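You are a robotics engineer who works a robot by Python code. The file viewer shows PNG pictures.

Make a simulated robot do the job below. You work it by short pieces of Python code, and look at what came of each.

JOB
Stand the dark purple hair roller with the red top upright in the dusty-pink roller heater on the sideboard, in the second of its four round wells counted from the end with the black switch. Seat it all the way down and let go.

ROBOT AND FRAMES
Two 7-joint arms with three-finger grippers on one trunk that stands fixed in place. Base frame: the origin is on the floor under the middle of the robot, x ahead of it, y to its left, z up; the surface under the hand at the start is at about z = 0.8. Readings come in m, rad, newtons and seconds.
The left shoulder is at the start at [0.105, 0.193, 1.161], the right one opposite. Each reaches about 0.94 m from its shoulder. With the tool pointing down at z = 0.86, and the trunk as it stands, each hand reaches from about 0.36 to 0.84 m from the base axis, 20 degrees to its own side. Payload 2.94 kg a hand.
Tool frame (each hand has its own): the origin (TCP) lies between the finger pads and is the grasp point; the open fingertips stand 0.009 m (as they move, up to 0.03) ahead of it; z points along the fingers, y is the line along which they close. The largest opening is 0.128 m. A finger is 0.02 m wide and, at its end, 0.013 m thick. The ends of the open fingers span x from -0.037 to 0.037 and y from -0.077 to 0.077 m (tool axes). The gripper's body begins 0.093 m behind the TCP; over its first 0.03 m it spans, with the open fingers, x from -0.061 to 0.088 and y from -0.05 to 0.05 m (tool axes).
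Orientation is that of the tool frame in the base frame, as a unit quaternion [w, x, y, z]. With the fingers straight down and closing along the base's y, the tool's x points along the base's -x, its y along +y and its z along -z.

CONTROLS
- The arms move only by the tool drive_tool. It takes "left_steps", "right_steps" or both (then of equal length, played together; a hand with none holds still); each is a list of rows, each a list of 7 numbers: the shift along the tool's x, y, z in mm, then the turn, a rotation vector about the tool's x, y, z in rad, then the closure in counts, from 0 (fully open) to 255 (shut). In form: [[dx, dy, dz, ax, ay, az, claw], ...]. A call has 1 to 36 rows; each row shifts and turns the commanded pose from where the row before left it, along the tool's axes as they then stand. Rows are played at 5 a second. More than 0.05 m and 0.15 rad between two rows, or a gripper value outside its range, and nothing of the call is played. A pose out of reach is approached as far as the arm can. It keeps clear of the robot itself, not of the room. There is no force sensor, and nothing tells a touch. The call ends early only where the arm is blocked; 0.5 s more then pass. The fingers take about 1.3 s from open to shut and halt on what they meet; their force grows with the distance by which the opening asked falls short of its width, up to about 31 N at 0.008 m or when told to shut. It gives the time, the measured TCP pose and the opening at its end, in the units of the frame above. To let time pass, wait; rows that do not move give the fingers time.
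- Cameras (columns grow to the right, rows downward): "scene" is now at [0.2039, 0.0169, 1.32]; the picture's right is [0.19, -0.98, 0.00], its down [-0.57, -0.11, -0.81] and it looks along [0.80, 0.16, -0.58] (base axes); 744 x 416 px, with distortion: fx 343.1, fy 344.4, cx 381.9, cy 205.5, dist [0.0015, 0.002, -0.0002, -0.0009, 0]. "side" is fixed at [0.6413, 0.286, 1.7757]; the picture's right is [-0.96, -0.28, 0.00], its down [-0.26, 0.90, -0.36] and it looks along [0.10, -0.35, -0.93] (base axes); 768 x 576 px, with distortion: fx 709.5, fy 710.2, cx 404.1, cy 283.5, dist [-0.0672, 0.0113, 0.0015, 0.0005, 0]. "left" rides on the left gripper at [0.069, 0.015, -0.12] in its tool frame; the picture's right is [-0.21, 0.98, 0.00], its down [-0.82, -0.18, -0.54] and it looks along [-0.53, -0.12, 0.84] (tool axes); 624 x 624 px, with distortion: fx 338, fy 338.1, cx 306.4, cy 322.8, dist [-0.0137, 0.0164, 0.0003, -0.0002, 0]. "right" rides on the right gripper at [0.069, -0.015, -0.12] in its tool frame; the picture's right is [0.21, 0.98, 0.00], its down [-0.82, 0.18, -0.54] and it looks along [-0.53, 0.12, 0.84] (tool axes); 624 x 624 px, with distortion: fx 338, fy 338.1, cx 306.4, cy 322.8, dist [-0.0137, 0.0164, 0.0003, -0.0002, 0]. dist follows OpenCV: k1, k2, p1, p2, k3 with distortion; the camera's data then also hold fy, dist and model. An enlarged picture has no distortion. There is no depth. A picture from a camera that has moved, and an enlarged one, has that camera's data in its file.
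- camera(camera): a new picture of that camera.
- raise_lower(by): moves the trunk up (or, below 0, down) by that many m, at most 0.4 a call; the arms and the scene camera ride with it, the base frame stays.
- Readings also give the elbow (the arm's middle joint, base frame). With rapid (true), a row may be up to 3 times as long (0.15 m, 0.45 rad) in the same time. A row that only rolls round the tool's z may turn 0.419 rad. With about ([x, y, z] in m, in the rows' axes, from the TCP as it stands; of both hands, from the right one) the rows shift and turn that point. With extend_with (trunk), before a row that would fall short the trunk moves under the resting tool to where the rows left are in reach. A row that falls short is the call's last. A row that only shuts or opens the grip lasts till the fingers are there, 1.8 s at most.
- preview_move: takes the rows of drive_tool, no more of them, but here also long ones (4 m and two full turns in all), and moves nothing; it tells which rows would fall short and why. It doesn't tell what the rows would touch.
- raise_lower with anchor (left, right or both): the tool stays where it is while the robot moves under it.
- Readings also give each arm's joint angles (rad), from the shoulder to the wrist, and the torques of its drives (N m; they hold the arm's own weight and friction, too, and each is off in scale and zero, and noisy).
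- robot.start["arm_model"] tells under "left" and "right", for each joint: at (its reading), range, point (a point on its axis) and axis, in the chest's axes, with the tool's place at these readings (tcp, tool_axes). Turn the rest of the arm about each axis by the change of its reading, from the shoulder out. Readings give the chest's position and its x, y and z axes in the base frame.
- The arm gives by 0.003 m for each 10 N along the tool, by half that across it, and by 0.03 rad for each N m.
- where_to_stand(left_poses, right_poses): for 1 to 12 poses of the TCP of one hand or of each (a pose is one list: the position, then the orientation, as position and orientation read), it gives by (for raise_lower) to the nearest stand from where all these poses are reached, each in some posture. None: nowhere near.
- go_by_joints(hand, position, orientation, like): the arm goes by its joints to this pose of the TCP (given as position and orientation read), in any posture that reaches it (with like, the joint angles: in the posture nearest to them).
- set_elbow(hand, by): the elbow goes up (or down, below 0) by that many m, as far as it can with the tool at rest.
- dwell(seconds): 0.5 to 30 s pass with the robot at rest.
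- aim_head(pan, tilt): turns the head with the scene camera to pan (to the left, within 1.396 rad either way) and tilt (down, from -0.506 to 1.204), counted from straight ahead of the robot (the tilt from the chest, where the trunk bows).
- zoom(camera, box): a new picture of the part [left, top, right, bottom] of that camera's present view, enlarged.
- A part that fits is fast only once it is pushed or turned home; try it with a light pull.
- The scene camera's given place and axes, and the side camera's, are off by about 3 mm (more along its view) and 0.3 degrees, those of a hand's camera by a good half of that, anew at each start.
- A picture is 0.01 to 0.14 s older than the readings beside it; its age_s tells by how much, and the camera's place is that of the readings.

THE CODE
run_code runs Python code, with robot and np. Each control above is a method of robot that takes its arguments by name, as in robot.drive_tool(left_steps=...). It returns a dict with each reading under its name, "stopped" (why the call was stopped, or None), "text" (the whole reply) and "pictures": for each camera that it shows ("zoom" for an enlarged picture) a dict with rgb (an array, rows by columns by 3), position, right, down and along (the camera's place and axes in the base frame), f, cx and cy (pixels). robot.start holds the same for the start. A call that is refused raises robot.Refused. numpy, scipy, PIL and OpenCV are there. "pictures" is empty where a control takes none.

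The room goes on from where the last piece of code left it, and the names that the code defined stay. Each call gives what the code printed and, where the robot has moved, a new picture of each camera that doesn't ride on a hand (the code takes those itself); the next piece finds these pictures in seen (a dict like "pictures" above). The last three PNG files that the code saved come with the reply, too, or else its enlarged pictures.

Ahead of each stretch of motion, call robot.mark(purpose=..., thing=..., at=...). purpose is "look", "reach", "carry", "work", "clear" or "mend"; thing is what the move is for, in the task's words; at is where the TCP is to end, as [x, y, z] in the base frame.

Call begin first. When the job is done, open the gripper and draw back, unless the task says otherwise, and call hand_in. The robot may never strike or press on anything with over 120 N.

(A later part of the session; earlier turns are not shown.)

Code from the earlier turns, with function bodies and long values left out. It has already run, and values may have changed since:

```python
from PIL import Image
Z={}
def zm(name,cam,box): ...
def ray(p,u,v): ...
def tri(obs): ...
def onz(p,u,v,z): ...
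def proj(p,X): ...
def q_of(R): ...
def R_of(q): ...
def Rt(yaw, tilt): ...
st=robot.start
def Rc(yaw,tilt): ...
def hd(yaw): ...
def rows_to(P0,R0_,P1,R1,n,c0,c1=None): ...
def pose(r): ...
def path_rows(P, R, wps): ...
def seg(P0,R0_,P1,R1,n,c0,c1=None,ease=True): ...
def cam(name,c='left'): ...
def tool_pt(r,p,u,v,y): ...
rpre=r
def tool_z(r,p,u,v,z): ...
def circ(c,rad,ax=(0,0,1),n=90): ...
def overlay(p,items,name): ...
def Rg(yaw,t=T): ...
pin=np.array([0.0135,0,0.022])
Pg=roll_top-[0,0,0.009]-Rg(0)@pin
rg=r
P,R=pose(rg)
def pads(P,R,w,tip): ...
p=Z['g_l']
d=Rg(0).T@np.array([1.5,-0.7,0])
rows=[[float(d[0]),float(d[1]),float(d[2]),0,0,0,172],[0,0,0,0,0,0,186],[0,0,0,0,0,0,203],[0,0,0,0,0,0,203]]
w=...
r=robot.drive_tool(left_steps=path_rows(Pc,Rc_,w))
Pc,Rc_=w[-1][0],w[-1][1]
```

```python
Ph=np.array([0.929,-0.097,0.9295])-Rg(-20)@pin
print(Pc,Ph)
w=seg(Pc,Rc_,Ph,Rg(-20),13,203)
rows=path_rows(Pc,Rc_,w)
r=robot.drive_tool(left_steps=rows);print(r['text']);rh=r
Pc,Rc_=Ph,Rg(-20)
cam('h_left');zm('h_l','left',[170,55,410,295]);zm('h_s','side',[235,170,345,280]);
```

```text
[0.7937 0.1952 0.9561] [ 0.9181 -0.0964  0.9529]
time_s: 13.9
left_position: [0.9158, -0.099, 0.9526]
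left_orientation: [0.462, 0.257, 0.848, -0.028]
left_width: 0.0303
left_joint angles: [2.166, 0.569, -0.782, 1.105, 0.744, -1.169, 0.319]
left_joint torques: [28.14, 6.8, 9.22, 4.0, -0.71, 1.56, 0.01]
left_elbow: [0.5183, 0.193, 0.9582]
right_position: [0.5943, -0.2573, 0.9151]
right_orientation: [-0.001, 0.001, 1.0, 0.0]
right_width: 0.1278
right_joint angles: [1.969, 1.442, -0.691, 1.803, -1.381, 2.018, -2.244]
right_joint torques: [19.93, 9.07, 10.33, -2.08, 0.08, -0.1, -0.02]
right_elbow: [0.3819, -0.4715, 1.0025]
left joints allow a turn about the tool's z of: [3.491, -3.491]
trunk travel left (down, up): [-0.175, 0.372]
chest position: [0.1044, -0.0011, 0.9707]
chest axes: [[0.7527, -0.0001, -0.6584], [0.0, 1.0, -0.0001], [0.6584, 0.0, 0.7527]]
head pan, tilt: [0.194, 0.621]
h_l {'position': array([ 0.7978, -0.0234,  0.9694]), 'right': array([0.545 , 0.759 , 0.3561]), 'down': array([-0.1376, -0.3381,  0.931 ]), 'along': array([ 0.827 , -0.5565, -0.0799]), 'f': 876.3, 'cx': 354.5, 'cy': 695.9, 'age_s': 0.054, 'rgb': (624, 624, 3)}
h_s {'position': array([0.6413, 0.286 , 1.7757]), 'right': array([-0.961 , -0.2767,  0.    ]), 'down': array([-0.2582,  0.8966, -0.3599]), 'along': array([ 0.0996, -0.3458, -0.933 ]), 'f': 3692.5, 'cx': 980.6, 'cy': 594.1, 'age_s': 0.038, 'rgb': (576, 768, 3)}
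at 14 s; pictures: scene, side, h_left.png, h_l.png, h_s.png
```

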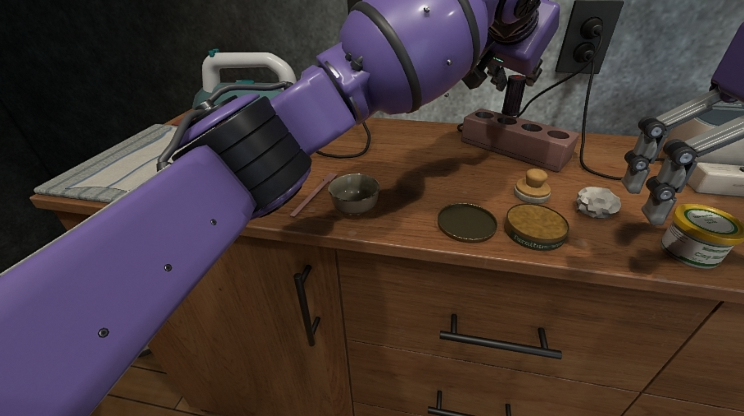

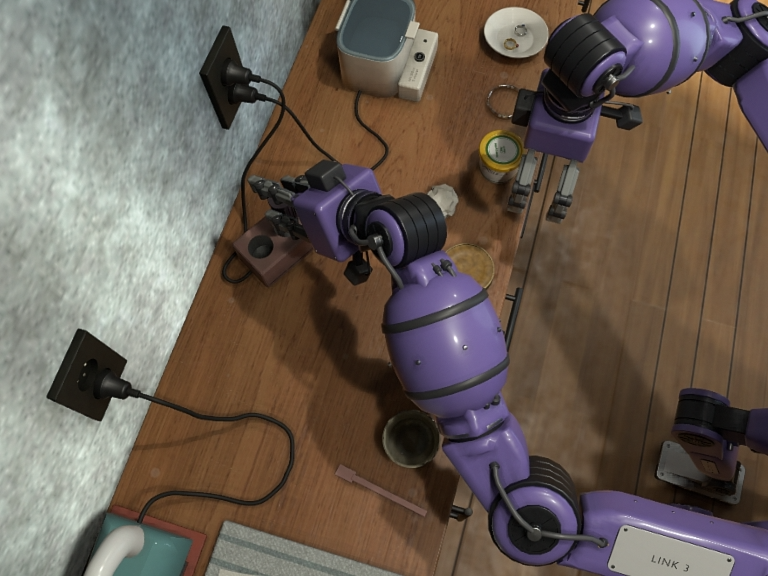

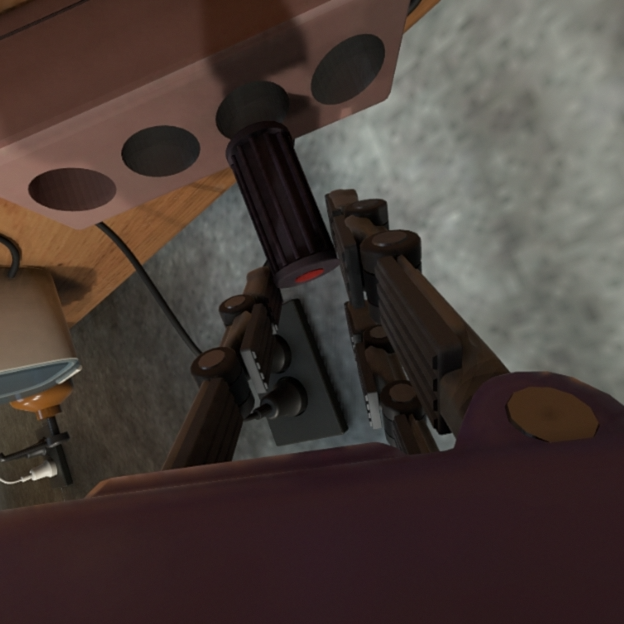

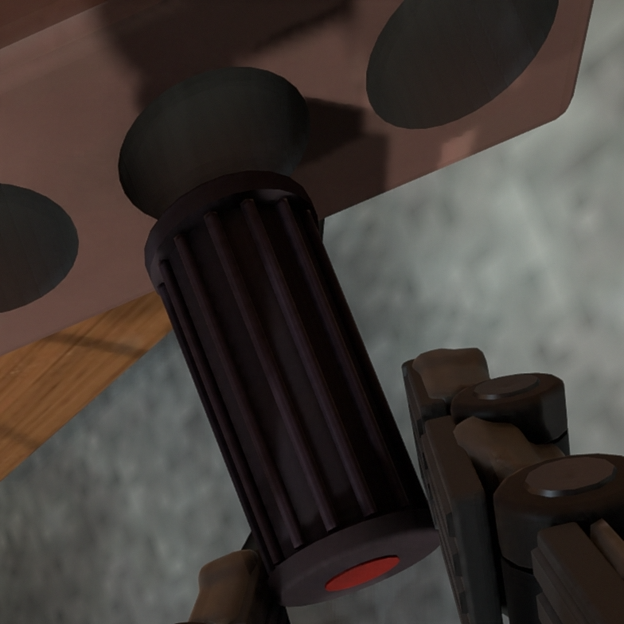

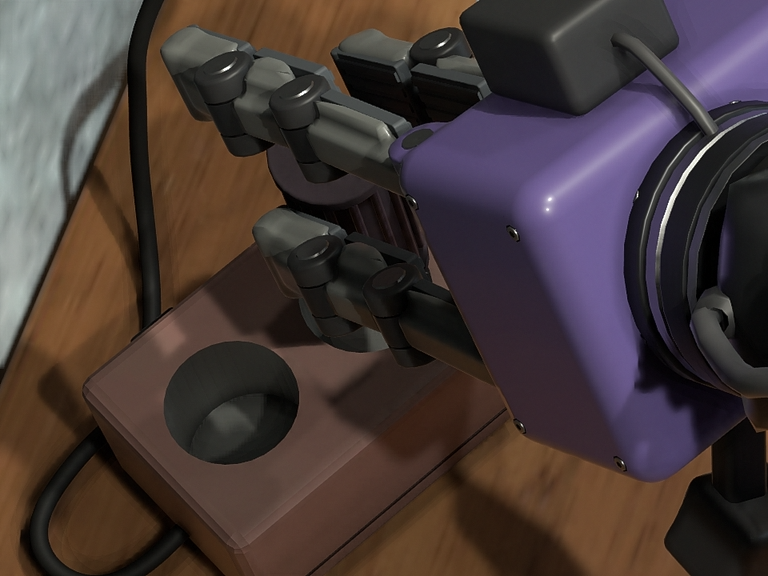

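```python
from scipy.optimize import least_squares
from scipy.ndimage import map_coordinates, gaussian_filter
def projN(p,X):
    v=np.array(X)-p['position'];z=v@p['along'];return np.c_[p['cx']+p['f']*(v@p['right'])/z,p['cy']+p['f']*(v@p['down'])/z]
def edge_pts(p,U,N,rng,sig=1.0):
    im=np.log(p['rgb'].astype(float)+8);im=np.stack([gaussian_filter(im[...,k],sig) for k in range(3)],-1)
    ts=np.arange(-rng,rng+.01,0.25);out=[];st_=[]
    for u,n in zip(U,N):
        pts=u+np.outer(ts,n);v=np.stack([map_coordinates(im[...,k],[pts[:,1],pts[:,0]],order=1,mode='nearest') for k in range(3)],-1)
        g=np.linalg.norm(np.gradient(v,axis=0),axis=1);i=g.argmax();out.append(pts[i]);st_.append(g[i])
    return np.array(out),np.array(st_)
def normals(U):
    t=np.roll(U,-1,0)-np.roll(U,1,0);n=np.c_[t[:,1],-t[:,0]];return n/np.linalg.norm(n,axis=1)[:,None]
def fit_wells(p,x0,idx=(0,1,2,3),mask=None,free=(0,1,2,3)):
    x=np.array(x0,float)
    def model(x): return [circ(x[:3]+(i-1)*0.0481*np.array([np.cos(x[3]),np.sin(x[3]),0]),x[4]) for i in idx]
    for rng in [22,10,5,3]:
        Us=[projN(p,c) for c in model(x)];U=np.vstack(Us);N=np.vstack([normals(u) for u in Us])
        E,s=edge_pts(p,U,N,rng);H,W=p['rgb'].shape[:2]
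        ok=(U[:,0]>4)&(U[:,0]<W-4)&(U[:,1]>4)&(U[:,1]<H-4)&(s>0.008)
        if mask is not None: ok&=~mask(U)
        def res(y):
            xx=x.copy();xx[list(free)]=y;return ((np.vstack([projN(p,c) for c in model(xx)])-E)*N).sum(1)[ok]
        o=least_squares(res,x[list(free)],loss='soft_l1',f_scale=0.5,x_scale=[[.001,.001,.001,.01,.001][k] for k in free]);x[list(free)]=o.x
    return x,np.median(abs(o.fun)),ok.sum(),model(x)
ang=np.arctan2(-0.1248,-0.0723)
p=zm('h_w','left',[15,10,400,235])
x,e,n,m=fit_wells(p,[0.929,-0.097,0.856,ang,0.0184],free=(0,1,2,3,4));print('hand',x,e,n);xw=x
overlay(p,[(c,(0,255,0)) for c in m],'fit_w')
for k,z in [('h_side',0.856),('h_scene',0.856),('h_scene2',0.856),('h_right',0.856)]:
    x,e,n,m=fit_wells(Z[k],[0.929,-0.097,0.856,ang,0.0184],free=(0,1,2,3,4));print(k,x,e,n)
zm('h_sc','scene',[480,60,560,140]);
```

```text
h_w {'position': array([ 0.7978, -0.0234,  0.9694]), 'right': array([0.545 , 0.759 , 0.3561]), 'down': array([-0.1376, -0.3381,  0.931 ]), 'along': array([ 0.827 , -0.5565, -0.0799]), 'f': 547.4, 'cx': 471.7, 'cy': 526.4, 'age_s': 0.054, 'rgb': (624, 624, 3)}
hand [ 0.9314 -0.0989  0.8541 -2.099   0.0184] 0.24385731828342908 359
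h_side [ 0.9279 -0.0947  0.8542 -2.0945  0.0184] 0.016899311100232774 360
h_scene [ 0.9328 -0.0989  0.8576 -2.0937  0.0184] 0.007903769610545177 360
h_scene2 [ 0.9328 -0.0986  0.8576 -2.0925  0.0184] 0.22297754467515374 360
h_right [ 0.93   -0.0983  0.8532 -2.0921  0.0183] 0.011513548444485478 360
h_sc {'position': array([0.2626, 0.0169, 1.1115]), 'right': array([ 0.1925, -0.9813,  0.    ]), 'down': array([-0.5707, -0.112 , -0.8135]), 'along': array([ 0.7983,  0.1566, -0.5815]), 'f': 1796.8, 'cx': -351.7, 'cy': 758.7, 'age_s': 0.037, 'rgb': (417, 744, 3)}
at 14 s; pictures: h_w.png, fit_w.png, h_sc.png
```

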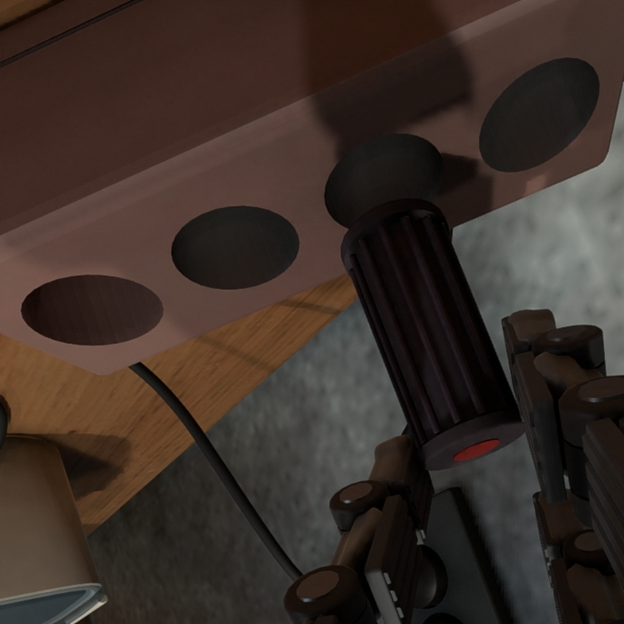

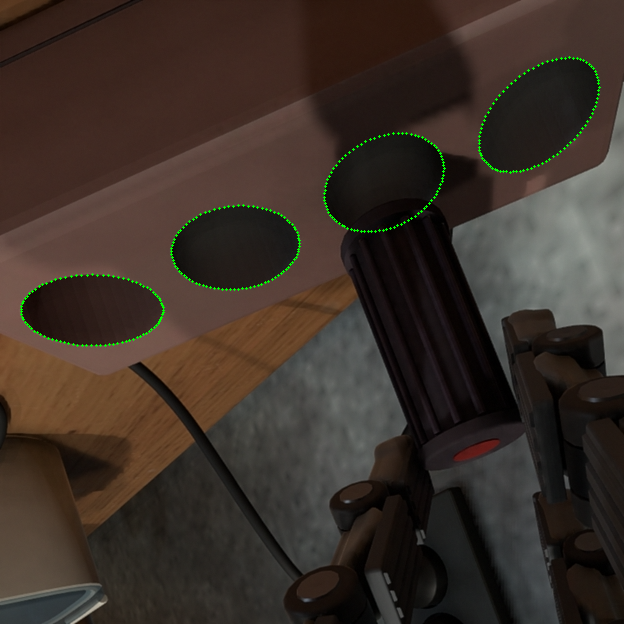

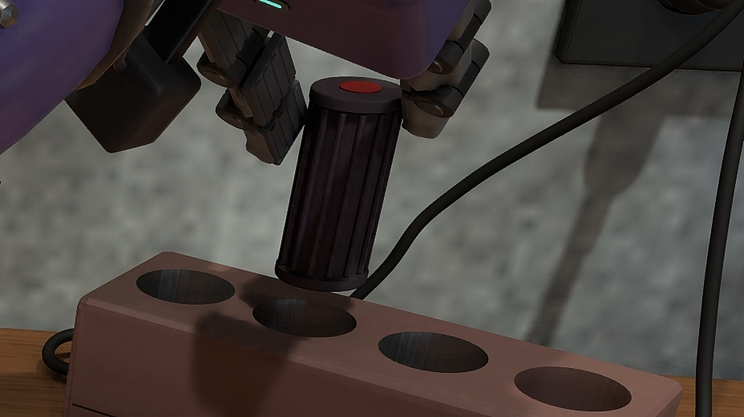

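```python
def fit_roller(p,x0,free,Rr=0.0157,H=0.0645,rngs=(12,6,3,2),show=None):
    # x: top xyz, axis tilt x, tilt y, R, H, Rred
    x=np.array(list(x0)+[Rr,H,0.0068],float)
    def model(x):
        ax=np.array([x[3],x[4],1]);ax/=np.linalg.norm(ax)
        return [circ(x[:3],x[5],ax),circ(x[:3]-ax*x[6],x[5],ax),circ(x[:3]+ax*0.0003,x[7],ax,40)],ax
    for rng in rngs:
        m,ax=model(x);Us=[projN(p,c) for c in m];U=np.vstack(Us);N=np.vstack([normals(u) for u in Us])
        v=p['position']-x[:3];v-=ax*(v@ax);v/=np.linalg.norm(v)
        ok=np.r_[((m[0]-x[:3])@v<0.25*x[5]),((m[1]-(x[:3]-ax*x[6]))@v>0.1*x[5]),np.ones(40,bool)]
        E,s=edge_pts(p,U,N,rng);ok&=s>0.006
        def res(y):
            xx=x.copy();xx[list(free)]=y;return ((np.vstack([projN(p,c) for c in model(xx)[0]])-E)*N).sum(1)[ok]
        o=least_squares(res,x[list(free)],loss='cauchy',f_scale=0.7,x_scale=[[.001,.001,.001,.01,.01,.001,.001,.001][k] for k in free]);x[list(free)]=o.x
    m,ax=model(x)
    if show: overlay(p,[(c,(0,255,0)) for c in m],show)
    return x,x[:3]-ax*x[6],np.median(abs(o.fun))
np.set_printoptions(precision=5,suppress=True)
print('side',fit_roller(Z['r_side'],[0.7872,0.2335,0.866,0,0],(0,1,5,6,7),rngs=(20,10,5,3)))
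print('scene',fit_roller(Z['r_scene2'],[0.7919,0.2291,0.8681,0,0],(0,1,5,6,7)))
print('scene1',fit_roller(Z['r_scene'],[0.7919,0.2291,0.8681,0,0],(0,1,5,6,7)))
print('pre',fit_roller(Z['pre_r'],[0.7887,0.2292,0.8663,0,0],(0,1,2,6,7)))
print('g',fit_roller(Z['g_l'],[0.7895,0.2286,0.868,0,0],(0,1,2,6,7)))
print('c',fit_roller(Z['c_l'],[0.7895,0.2303,0.867,0,0],(0,1,2,6,7),show='fit_c'))
```

```text
side (array([0.78747, 0.23325, 0.866  , 0.     , 0.     , 0.01585, 0.06709,
       0.007  ]), array([0.78747, 0.23325, 0.79891]), np.float64(0.49352074691048636))
scene (array([0.79095, 0.22895, 0.8681 , 0.     , 0.     , 0.0156 , 0.06564,
       0.00721]), array([0.79095, 0.22895, 0.80246]), np.float64(0.26900082885908233))
scene1 (array([0.79148, 0.22868, 0.8681 , 0.     , 0.     , 0.01575, 0.0653 ,
       0.00713]), array([0.79148, 0.22868, 0.8028 ]), np.float64(0.26178607200939297))
pre (array([0.7934 , 0.22919, 0.86525, 0.     , 0.     , 0.0157 , 0.06598,
       0.00714]), array([0.7934 , 0.22919, 0.79927]), np.float64(0.48384420132402506))
g (array([0.7926 , 0.22798, 0.86688, 0.     , 0.     , 0.0157 , 0.06575,
       0.00722]), array([0.7926 , 0.22798, 0.80112]), np.float64(0.37258847668005973))
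c (array([0.79169, 0.23016, 0.86555, 0.     , 0.     , 0.0157 , 0.06554,
       0.00708]), array([0.79169, 0.23016, 0.80001]), np.float64(0.3867933953338135))
at 14 s; pictures: fit_c.png
```

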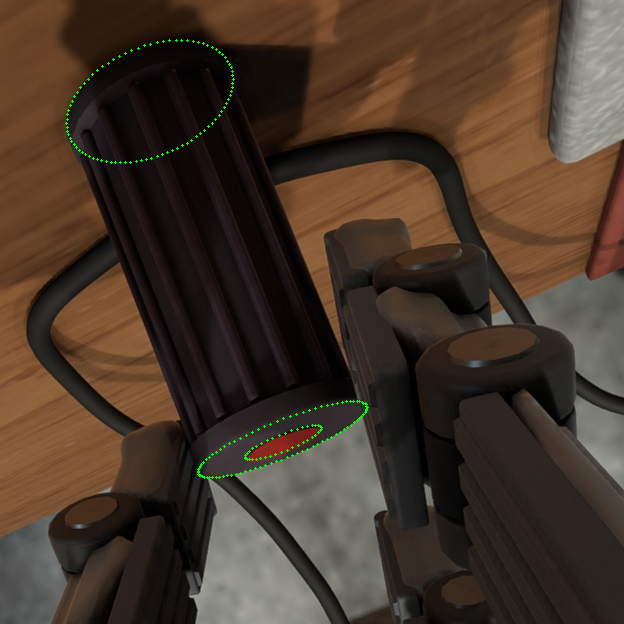

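```python
def camR(p): return np.array([p['right'],p['down'],p['along']]).T
xc,bc,_=fit_roller(Z['c_l'],[0.7895,0.2303,0.867,0,0],(0,1,2,6,7),Rr=0.01552);print(xc)
def carry_pt(X,pa,pb): return pb['position']+camR(pb)@camR(pa).T@(np.array(X)-pa['position'])
th_=carry_pt(xc[:3],Z['c_l'],Z['h_l']);bh=carry_pt(bc,Z['c_l'],Z['h_l'])
axh=(th_-bh)/np.linalg.norm(th_-bh)
print('top',th_,'bottom',bh,'axis',axh,'well',xw[:3],'offset',(bh-xw[:3])*1000)
overlay(Z['h_l'],[(circ(th_,0.0155,axh),(0,255,0)),(circ(bh,0.0155,axh),(0,255,0)),(circ(xw[:3],0.0184),(255,255,0))],'o_l')
xs,e,n,m=fit_wells(Z['h_sc'],[0.9328,-0.0986,0.8576,-2.0935,0.0184],free=(0,1));print(xs,e)
o=xs[:3]-xw[:3]
overlay(Z['h_sc'],[(circ(th_+o,0.0155,axh),(0,255,0)),(circ(bh+o,0.0155,axh),(0,255,0)),(circ(xs[:3],0.0184),(255,255,0))],'o_sc')
print('scene fit',fit_roller(Z['h_sc'],list(th_+o)+[0,0],(0,1,2,3,4),Rr=0.0156,H=0.0654,rngs=(6,3,2)))
o=np.array([0.9279,-0.0947,0.8542])-xw[:3]
p=zm('h_s2','side',[255,180,315,240])
overlay(p,[(circ(th_+o,0.0157,axh),(0,255,0)),(circ(bh+o,0.0157,axh),(0,255,0)),(circ(xw[:3]+o,0.0184),(255,255,0))],'o_s')
```

```text
[0.78961 0.23056 0.86598 0.      0.      0.01552 0.06458 0.00699]
top [ 0.92581 -0.09914  0.93768] bottom [ 0.92548 -0.09921  0.8731 ] axis [0.00517 0.00117 0.99999] well [ 0.93137 -0.09889  0.85408] offset [-5.89774 -0.32658 19.02305]
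[ 0.93345 -0.09881  0.8576  -2.0935   0.0184 ] 0.24557200439359028
scene fit (array([ 0.92567, -0.09897,  0.9418 , -0.0086 ,  0.01118,  0.0156 ,
        0.0654 ,  0.0068 ]), array([ 0.92623, -0.09971,  0.87641]), np.float64(0.28573755130140954))
h_s2 {'position': array([0.6413, 0.286 , 1.7757]), 'right': array([-0.961 , -0.2767,  0.    ]), 'down': array([-0.2582,  0.8966, -0.3599]), 'along': array([ 0.0996, -0.3458, -0.933 ]), 'f': 6758.8, 'cx': 1522.9, 'cy': 990.8, 'age_s': 0.038, 'rgb': (576, 768, 3)}
at 14 s; pictures: o_sc.png, h_s2.png, o_s.png
```

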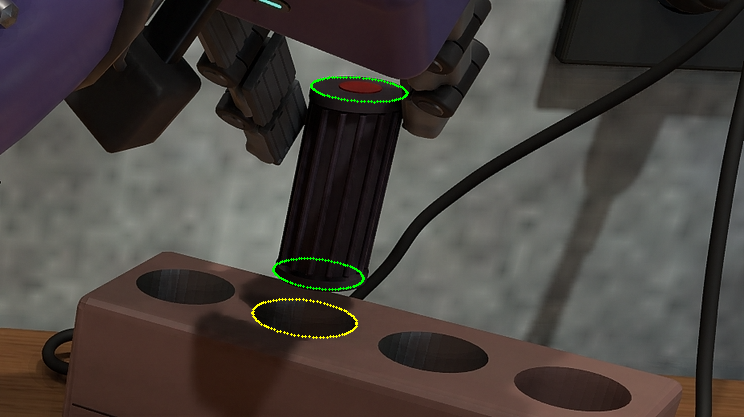

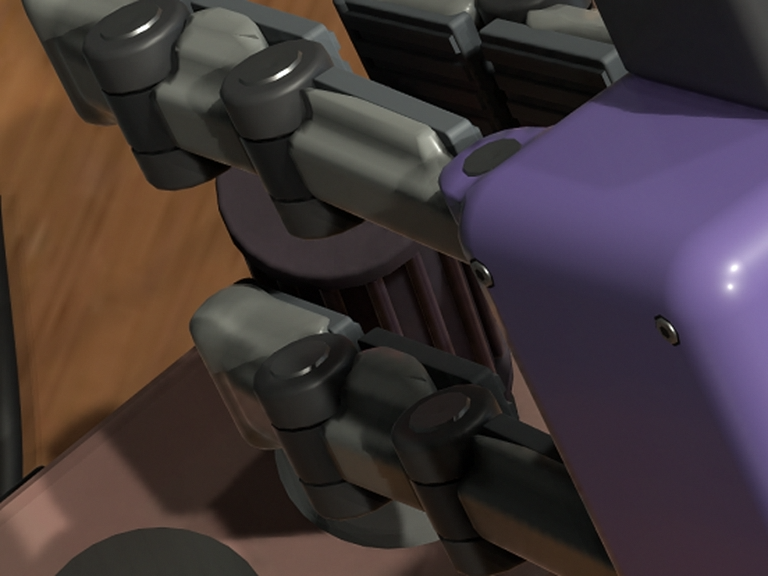

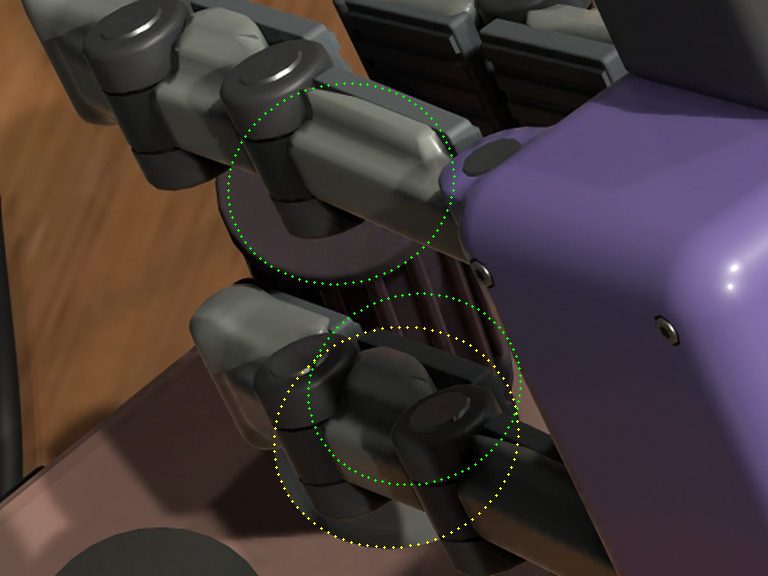

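```python
w=[(Pc+np.array(o)/1000,Rc_,203) for o in [(2.3,0.5,-4),(4.2,0.9,-9),(4.6,1.0,-14)]]
r=robot.drive_tool(left_steps=path_rows(Pc,Rc_,w));print(r['text']);Pc=w[-1][0]
def measure(tag,dz):
    p=robot.zoom(camera='left',box=[5,20,410,300])['pictures']['zoom'];Z[tag]=p
    x,e,n,m=fit_wells(p,xw,idx=(0,2,3),free=(0,1,2,3))
    t_=carry_pt(xc[:3],Z['c_l'],p);b_=carry_pt(bc,Z['c_l'],p)
    print('well',x,e,'bottom-well',(b_-x[:3])*1000,'top-well',(t_-x[:3])*1000)
    q=robot.zoom(camera='left',box=[200,105,440,345])['pictures']['zoom']
    overlay(q,[(circ(t_,0.0155,t_-b_),(0,255,0)),(circ(b_,0.0155,t_-b_),(0,255,0)),(circ(x[:3],0.0184),(255,255,0))],tag+'_l')
    o=np.array([0.9279,-0.0947,0.8542])-x[:3]
    q=robot.zoom(camera='side',box=[255,185,315,245])['pictures']['zoom']
    overlay(q,[(circ(t_+o,0.0157,t_-b_),(0,255,0)),(circ(b_+o,0.0157,t_-b_),(0,255,0)),(circ(x[:3]+o,0.0184),(255,255,0))],tag+'_s')
    q=robot.zoom(camera='scene',box=[485,75,545,135])['pictures']['zoom'];Z[tag+'_sc']=q;Image.fromarray(q['rgb']).save(tag+'_sc.png')
measure('m1',0)
```

```text
time_s: 14.7
left_position: [0.9189, -0.0979, 0.9401]
left_orientation: [0.462, 0.256, 0.849, -0.028]
left_width: 0.0303
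left_joint angles: [2.149, 0.565, -0.784, 1.096, 0.733, -1.145, 0.316]
left_joint torques: [28.19, 6.66, 9.77, 4.54, -0.75, 1.6, 0.11]
left_elbow: [0.5173, 0.197, 0.9511]
right_position: [0.5944, -0.2573, 0.9149]
right_orientation: [-0.001, 0.001, 1.0, 0.0]
right_width: 0.1278
right_joint angles: [1.967, 1.442, -0.691, 1.803, -1.381, 2.016, -2.246]
right_joint torques: [20.08, 8.09, 9.97, -1.4, 0.05, -0.03, 0.0]
right_elbow: [0.3819, -0.4715, 1.0025]
left joints allow a turn about the tool's z of: [3.665, -3.491]
trunk travel left (down, up): [-0.175, 0.372]
chest position: [0.1044, -0.0011, 0.9708]
chest axes: [[0.7527, 0.0, -0.6584], [0.0, 1.0, 0.0], [0.6584, 0.0, 0.7527]]
head pan, tilt: [0.194, 0.621]
well [ 0.93222 -0.09841  0.85421 -2.10128  0.01839] 0.25015106862256037 bottom-well [-1.77014  0.69358  6.49179] top-well [-1.39463  0.64347 71.07347]
at 15 s; pictures: scene, side, m1_l.png, m1_s.png, m1_sc.png
```

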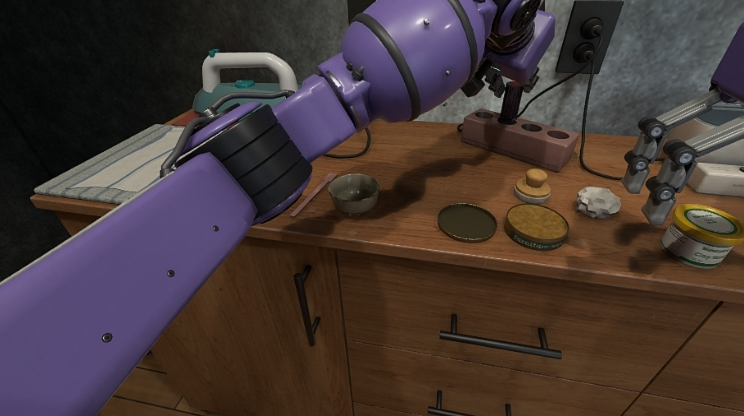

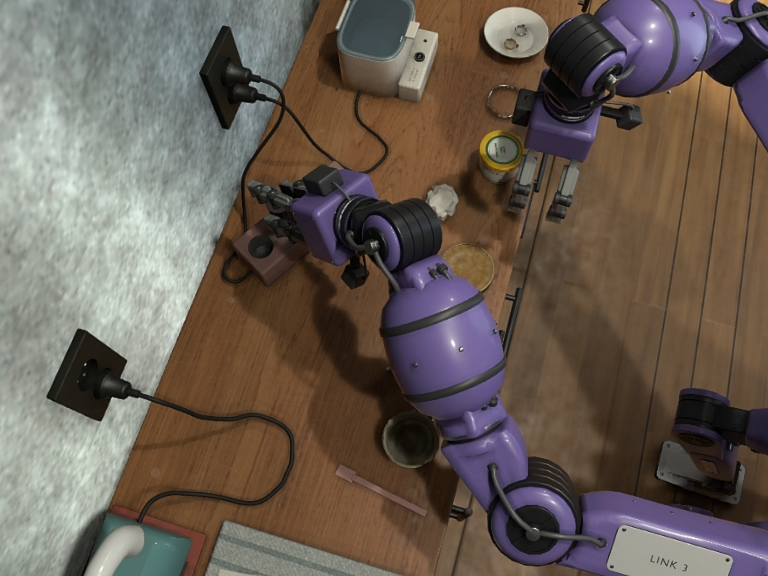

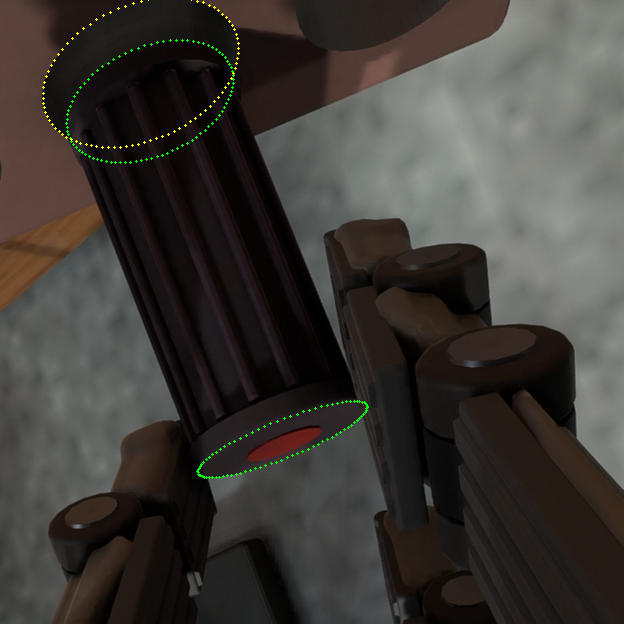

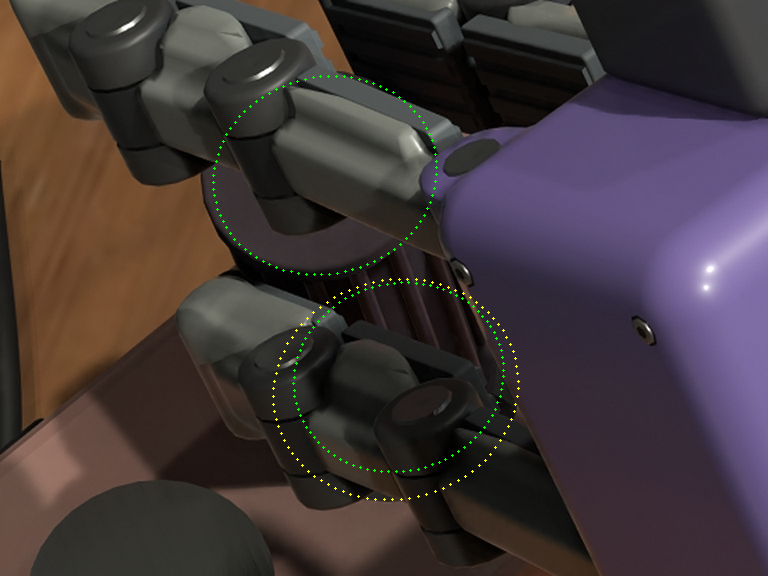

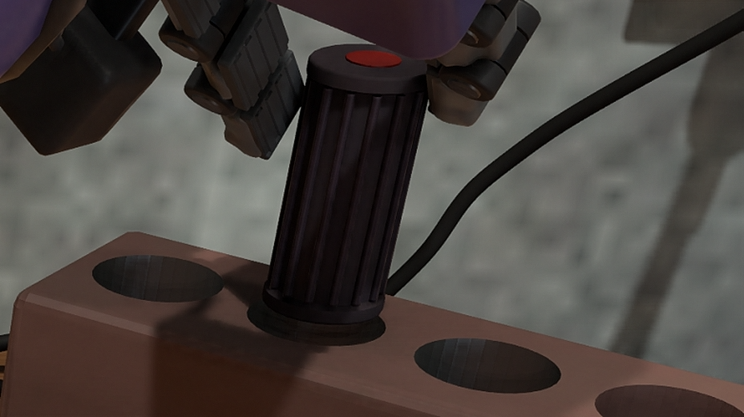

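```python
w=[(Pc+np.array([0.3*min(1,d/8),-0.2*min(1,d/8),-d])/1000,Rc_,203) for d in [3,7,12,18,25,31,36,39.5,41.5]]
r=robot.drive_tool(left_steps=path_rows(Pc,Rc_,w));print(r['text']);Pc=w[-1][0]
def measure2(tag):
    p=robot.zoom(camera='left',box=[0,60,440,360])['pictures']['zoom'];Z[tag]=p
    x,e,n,m=fit_wells(p,xw,idx=(0,2,3),free=(0,1,2,3))
    t_=carry_pt(xc[:3],Z['c_l'],p);b_=carry_pt(bc,Z['c_l'],p)
    print('well',x,e,'bottom-well',(b_-x[:3])*1000,'top-well',(t_-x[:3])*1000)
    overlay(p,[(c,(0,255,0)) for c in m],tag+'_w')
    q=robot.zoom(camera='left',box=[200,105,440,345])['pictures']['zoom']
    overlay(q,[(circ(t_,0.0155,t_-b_),(0,255,0)),(circ(x[:3],0.0184),(255,255,0))],tag+'_l')
    q=robot.zoom(camera='scene',box=[480,85,540,145])['pictures']['zoom'];Z[tag+'_sc']=q;Image.fromarray(q['rgb']).save(tag+'_sc.png')
measure2('m2')
```

```text
time_s: 16.7
left_position: [0.9187, -0.0967, 0.9016]
left_orientation: [0.464, 0.258, 0.847, -0.027]
left_width: 0.0303
left_joint angles: [2.08, 0.564, -0.792, 1.127, 0.686, -1.103, 0.344]
left_joint torques: [25.04, 5.91, 8.11, 3.99, -0.17, 0.85, 0.13]
left_elbow: [0.5183, 0.2021, 0.9254]
right_position: [0.5937, -0.2564, 0.916]
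right_orientation: [-0.001, 0.001, 1.0, 0.0]
right_width: 0.1278
right_joint angles: [1.967, 1.442, -0.691, 1.803, -1.381, 2.016, -2.246]
right_joint torques: [19.44, 7.78, 10.26, -1.52, 0.05, -0.02, 0.07]
right_elbow: [0.3819, -0.4715, 1.0025]
left joints allow a turn about the tool's z of: [3.665, -3.491]
trunk travel left (down, up): [-0.175, 0.372]
chest position: [0.1039, -0.001, 0.9709]
chest axes: [[0.7532, -0.0001, -0.6578], [0.0, 1.0, -0.0001], [0.6578, 0.0001, 0.7532]]
head pan, tilt: [0.194, 0.62]
well [ 0.93153 -0.09792  0.85475 -2.10359  0.01839] 0.25880690724826555 bottom-well [ -1.07915   0.94506 -32.91223] top-well [-1.09633  0.86861 31.66394]
at 17 s; pictures: scene, side, m2_w.png, m2_l.png, m2_sc.png
```

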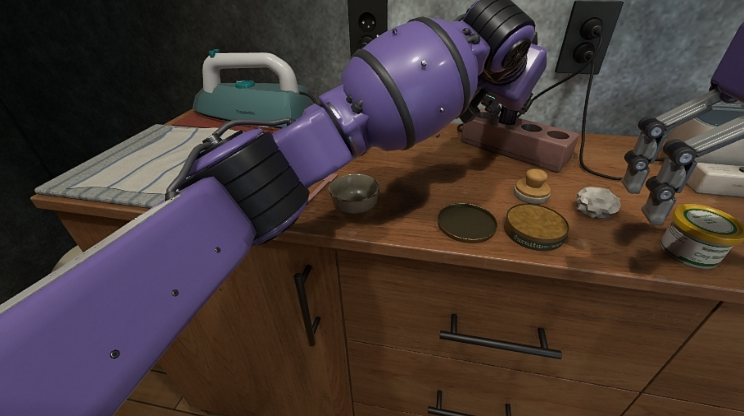

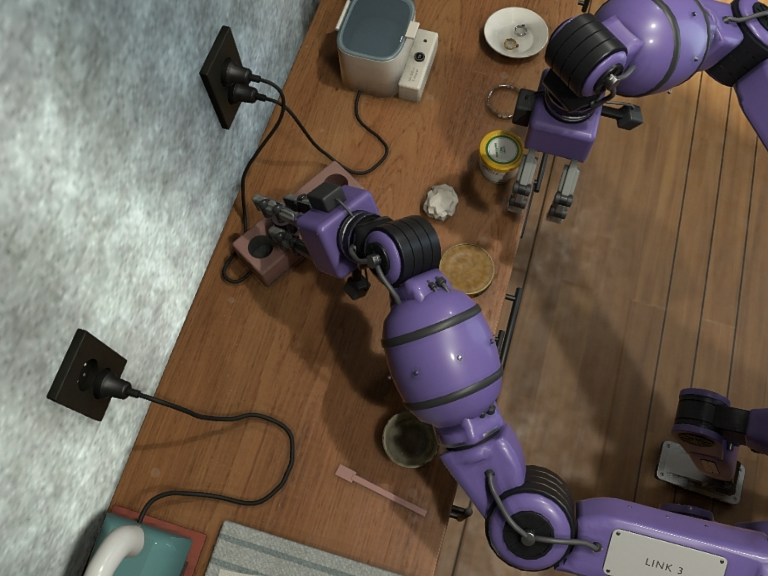

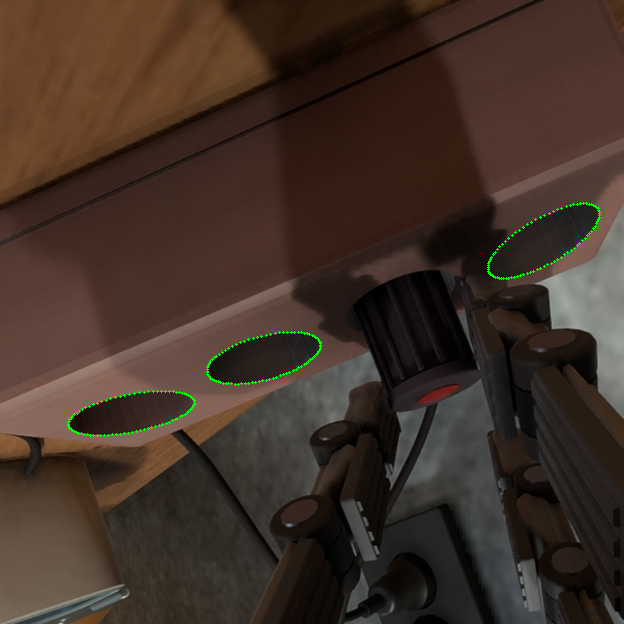

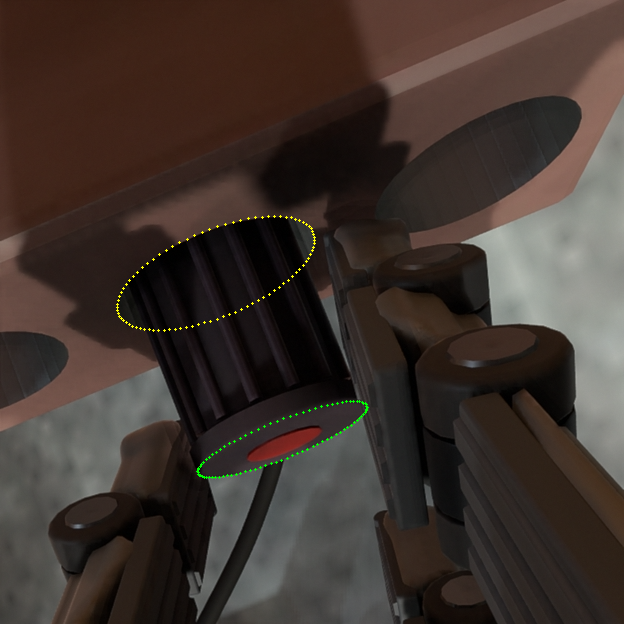

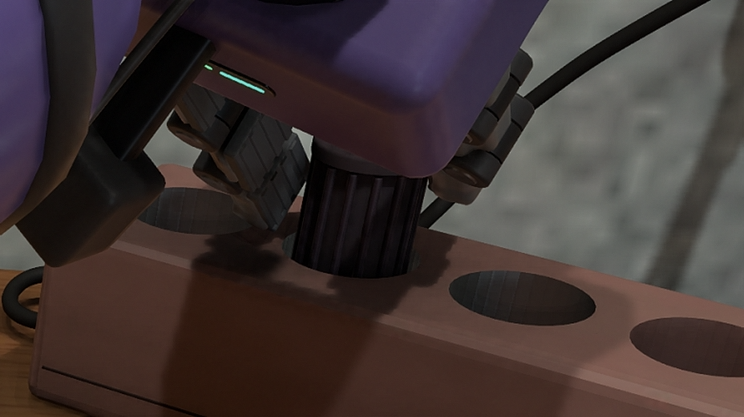

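```python
p=Z['sw_side'];c=np.array([0.9279,-0.0947,0.8542])
for nm,cc,uvs in [('well2',c,[(640,204),(590,211),(550,245)]),('well1',c-0.0481*np.array([np.cos(-2.0945),np.sin(-2.0945),0]),[(430,371),(375,381),(338,412)])]:
    for uv in uvs:
        ds=np.arange(0.02,0.05,0.0001);e=[abs(np.linalg.norm((onz(p,*uv,cc[2]-d)-cc)[:2])-0.0184) for d in ds];print(nm,round(ds[np.argmin(e)]*1000,1))
im=p['rgb'].copy();im=np.clip(im.astype(float)*2.2,0,255).astype(np.uint8);q=dict(p);q['rgb']=im
overlay(q,[(circ(c-[0,0,0.0335],0.0184,n=40),(0,255,0))],'depth2')
```

```text
well2 35.3
well2 34.3
well2 35.6
well1 35.4
well1 33.3
well1 32.5
at 17 s; pictures: depth2.png
```

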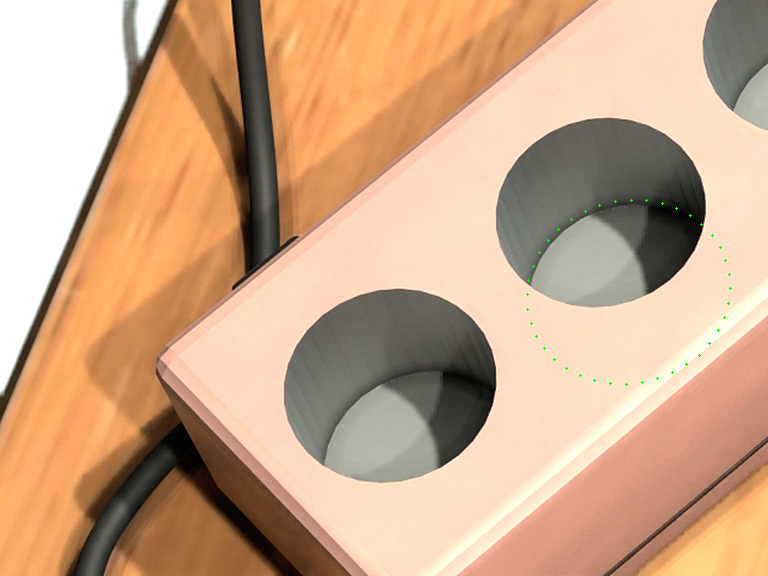

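```python
robot.mark(purpose='work',thing='hair roller, pressed home in the second well',at=[0.919,-0.097,0.900])
w=[(Pc+[0,0,-0.0015],Rc_,203)]
r=robot.drive_tool(left_steps=path_rows(Pc,Rc_,w));print(r['left_position'],r['left_width'],r['left_joint torques'],r['stopped']);Pc=w[-1][0]
measure2('m3')
```

```text
[0.9188, -0.0967, 0.9016] 0.0303 [24.29, 4.93, 7.94, 2.71, -0.12, 0.64, 0.1] None
well [ 0.93152 -0.09795  0.8548  -2.10265  0.01839] 0.2615843441235004 bottom-well [ -1.02288   0.93093 -32.98706] top-well [-1.02929  0.84897 31.58777]
at 17 s; pictures: scene, side, m3_w.png, m3_l.png, m3_sc.png
```

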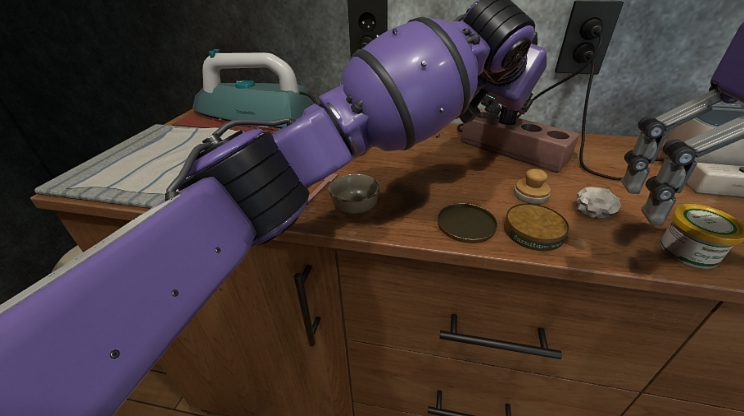

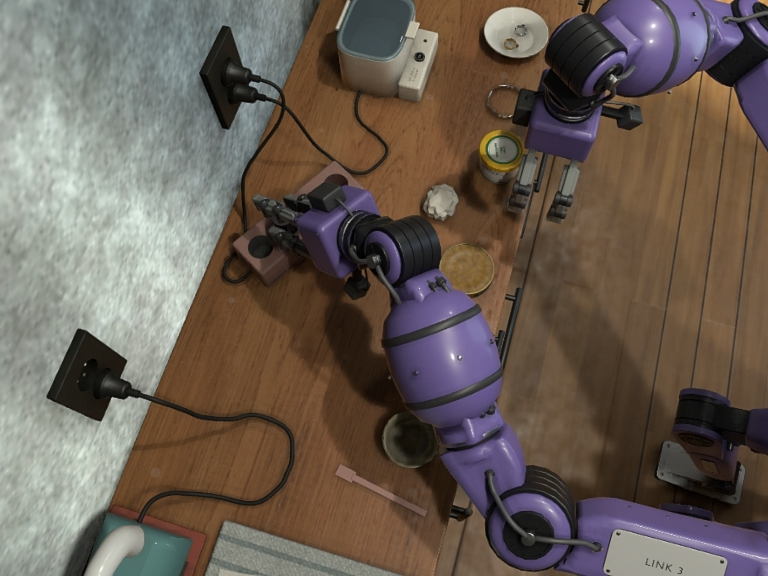

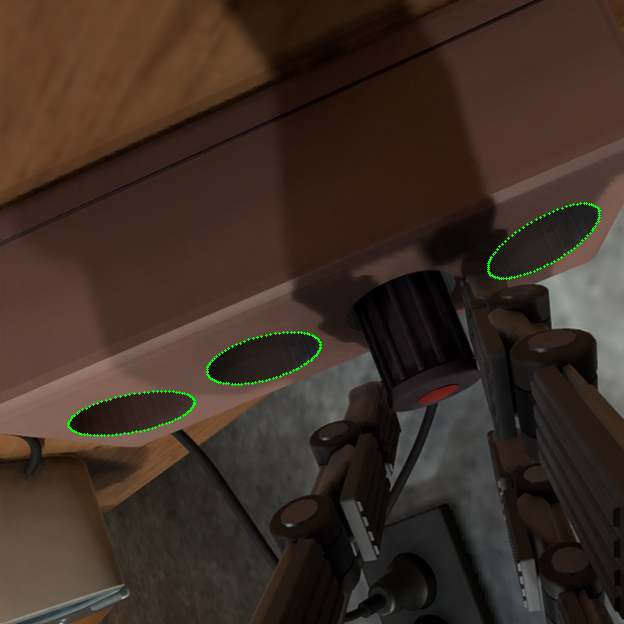

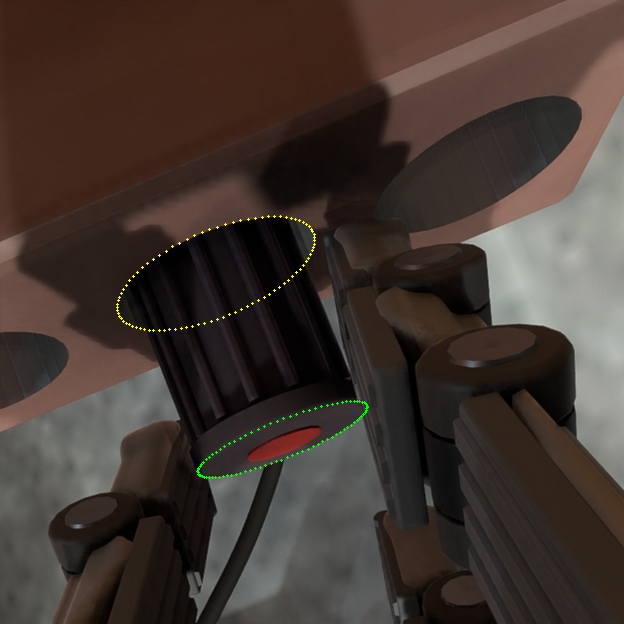

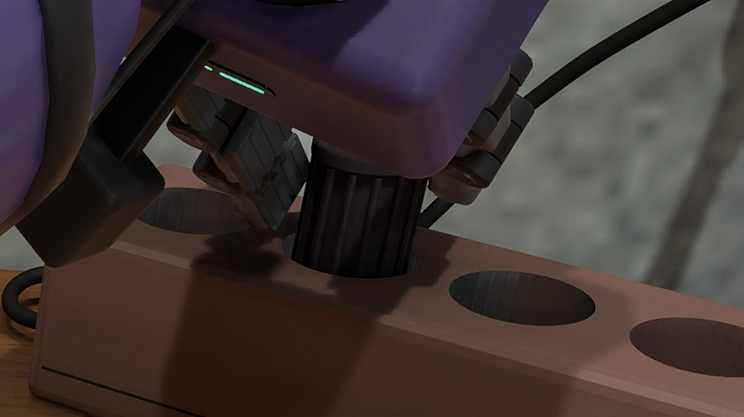

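```python
Pe=Pc+[0,0,0.095]-0.14*hd(-20)
robot.mark(purpose='clear',thing='hair roller in the roller heater',at=[float(x) for x in Pe])
P1=Pc+[0,0,0.0025]
w=[(P1,Rc_,203),(P1,Rc_,145)]
w+=[(P1+[0,0,u]-b*hd(-20),Rc_,c) for u,b,c in [(0.008,0.004,145),(0.022,0.016,130),(0.04,0.036,105),(0.058,0.062,75),(0.073,0.09,45),(0.084,0.115,20),(0.09,0.132,0),(0.0925,0.14,0)]]
rows=path_rows(Pc,Rc_,w); rows[1]=[0,0,0,0,0,0,145]
r=robot.drive_tool(left_steps=rows);print(r['text'])
pl=cam('end_left')
pe=zm('end_side','side',[215,150,375,300]);zm('end_scene','scene',[455,85,585,175]);
```

```text
time_s: 20.0
left_position: [0.7894, -0.0493, 0.9909]
left_orientation: [0.465, 0.256, 0.847, -0.026]
left_width: 0.1275
left_joint angles: [2.056, 0.794, -0.689, 1.71, 0.773, -1.485, 0.539]
left_joint torques: [24.38, 5.96, 10.93, 1.71, -0.86, 1.14, -0.04]
left_elbow: [0.5055, 0.2823, 0.9444]
right_position: [0.594, -0.2565, 0.9157]
right_orientation: [-0.001, 0.001, 1.0, 0.0]
right_width: 0.1278
right_joint angles: [1.963, 1.442, -0.693, 1.803, -1.382, 2.012, -2.246]
right_joint torques: [20.4, 7.77, 10.23, -1.29, -0.02, 0.07, 0.03]
right_elbow: [0.381, -0.472, 1.0081]
left joints allow a turn about the tool's z of: [3.84, -3.491]
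trunk travel left (down, up): [-0.175, 0.372]
chest position: [0.1054, -0.0005, 0.9719]
chest axes: [[0.7539, 0.0, -0.657], [0.0, 1.0, 0.0], [0.657, 0.0, 0.7539]]
head pan, tilt: [0.194, 0.62]
end_side {'position': array([0.6413, 0.286 , 1.7757]), 'right': array([-0.961 , -0.2767,  0.    ]), 'down': array([-0.2582,  0.8966, -0.3599]), 'along': array([ 0.0996, -0.3458, -0.933 ]), 'f': 2705.1, 'cx': 802.9, 'cy': 513.1, 'age_s': 0.047, 'rgb': (576, 768, 3)}
end_scene {'position': array([0.2617, 0.0169, 1.1134]), 'right': array([ 0.1926, -0.9813,  0.0001]), 'down': array([-0.5704, -0.112 , -0.8137]), 'along': array([ 0.7984,  0.1567, -0.5813]), 'f': 1596.5, 'cx': -271.2, 'cy': 558.1, 'age_s': 0.045, 'rgb': (417, 744, 3)}
at 20 s; pictures: scene, side, end_left.png, end_side.png, end_scene.png
```

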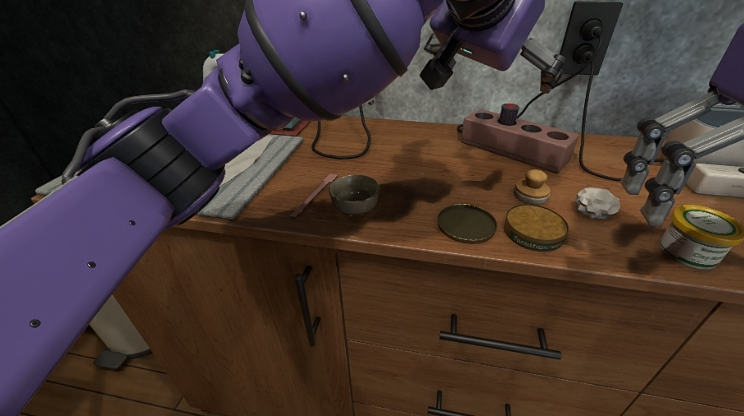

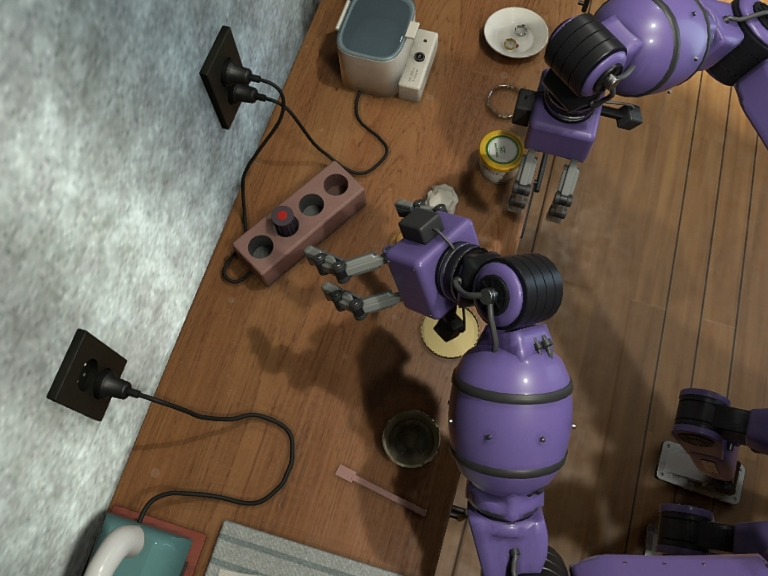

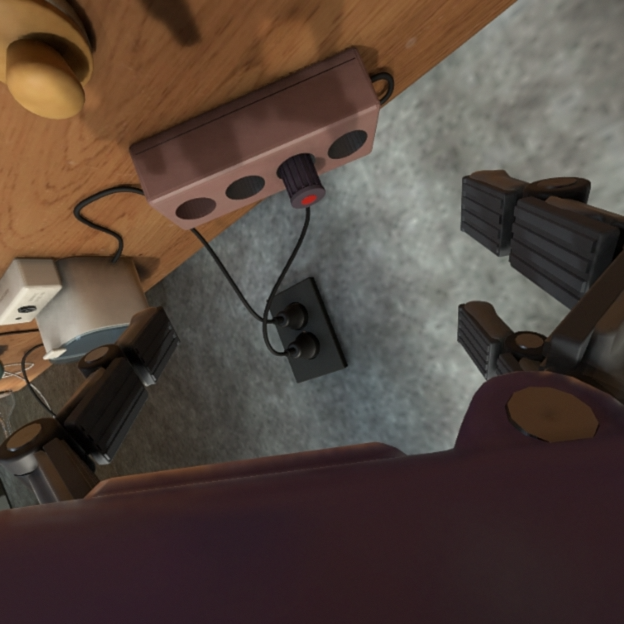

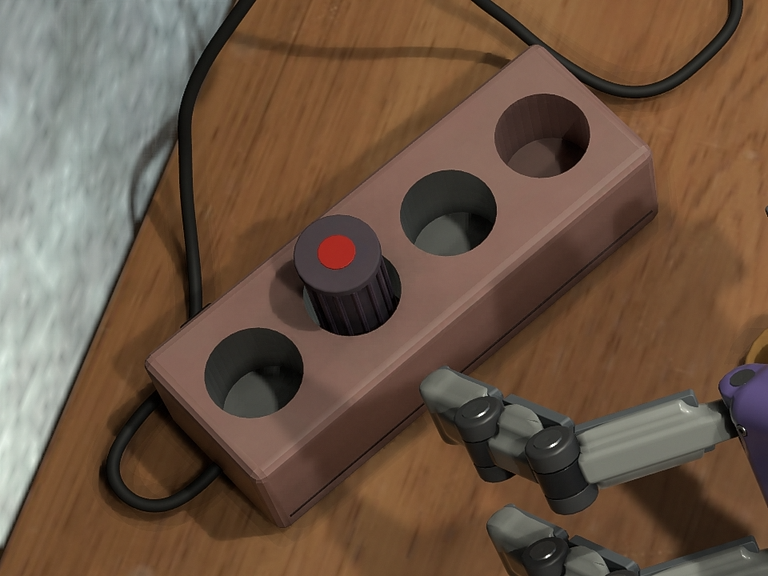

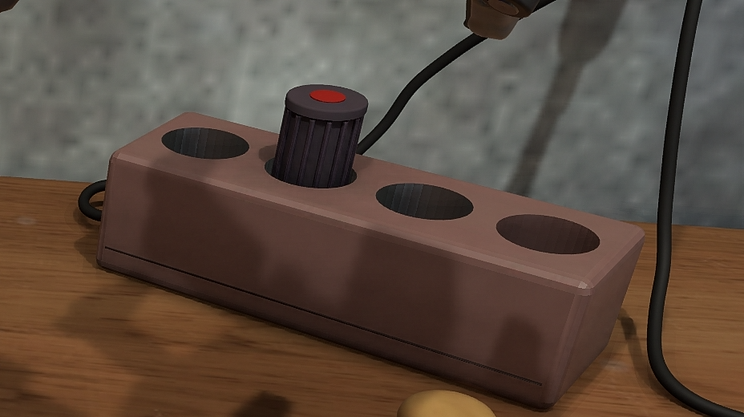

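```python
xs,e,n,m=fit_wells(Z['end_side'],[0.9279,-0.0947,0.8542,-2.0945,0.0184],idx=(0,2,3),free=(0,1,3));print('heater now',xs)
xq,e,n,m=fit_wells(Z['end_scene'],[0.9328,-0.0986,0.8576,-2.0935,0.0184],idx=(0,2,3),free=(0,1,3))
a=dict(Z['end_side']);a['position']=a['position']-xs[:3]
b=dict(Z['end_scene']);b['position']=b['position']-xq[:3]
print('red top relative to well centre, mm',tri([(a,336.5,252),(b,327,96)])[0]*1000)
for nm,box in [('far1',[222,205,272,255]),('far2',[285,145,355,205])]:
    p=robot.zoom(camera='side',box=box)['pictures']['zoom'];Image.fromarray(np.clip(p['rgb']*1.6,0,255).astype(np.uint8)).save(nm+'.png')
```

```text
heater now [ 0.92788 -0.09466  0.8542  -2.09466  0.0184 ]
red top relative to well centre, mm [ 0.9889  -0.41722 31.40558]
at 20 s; pictures: far1.png, far2.png
```

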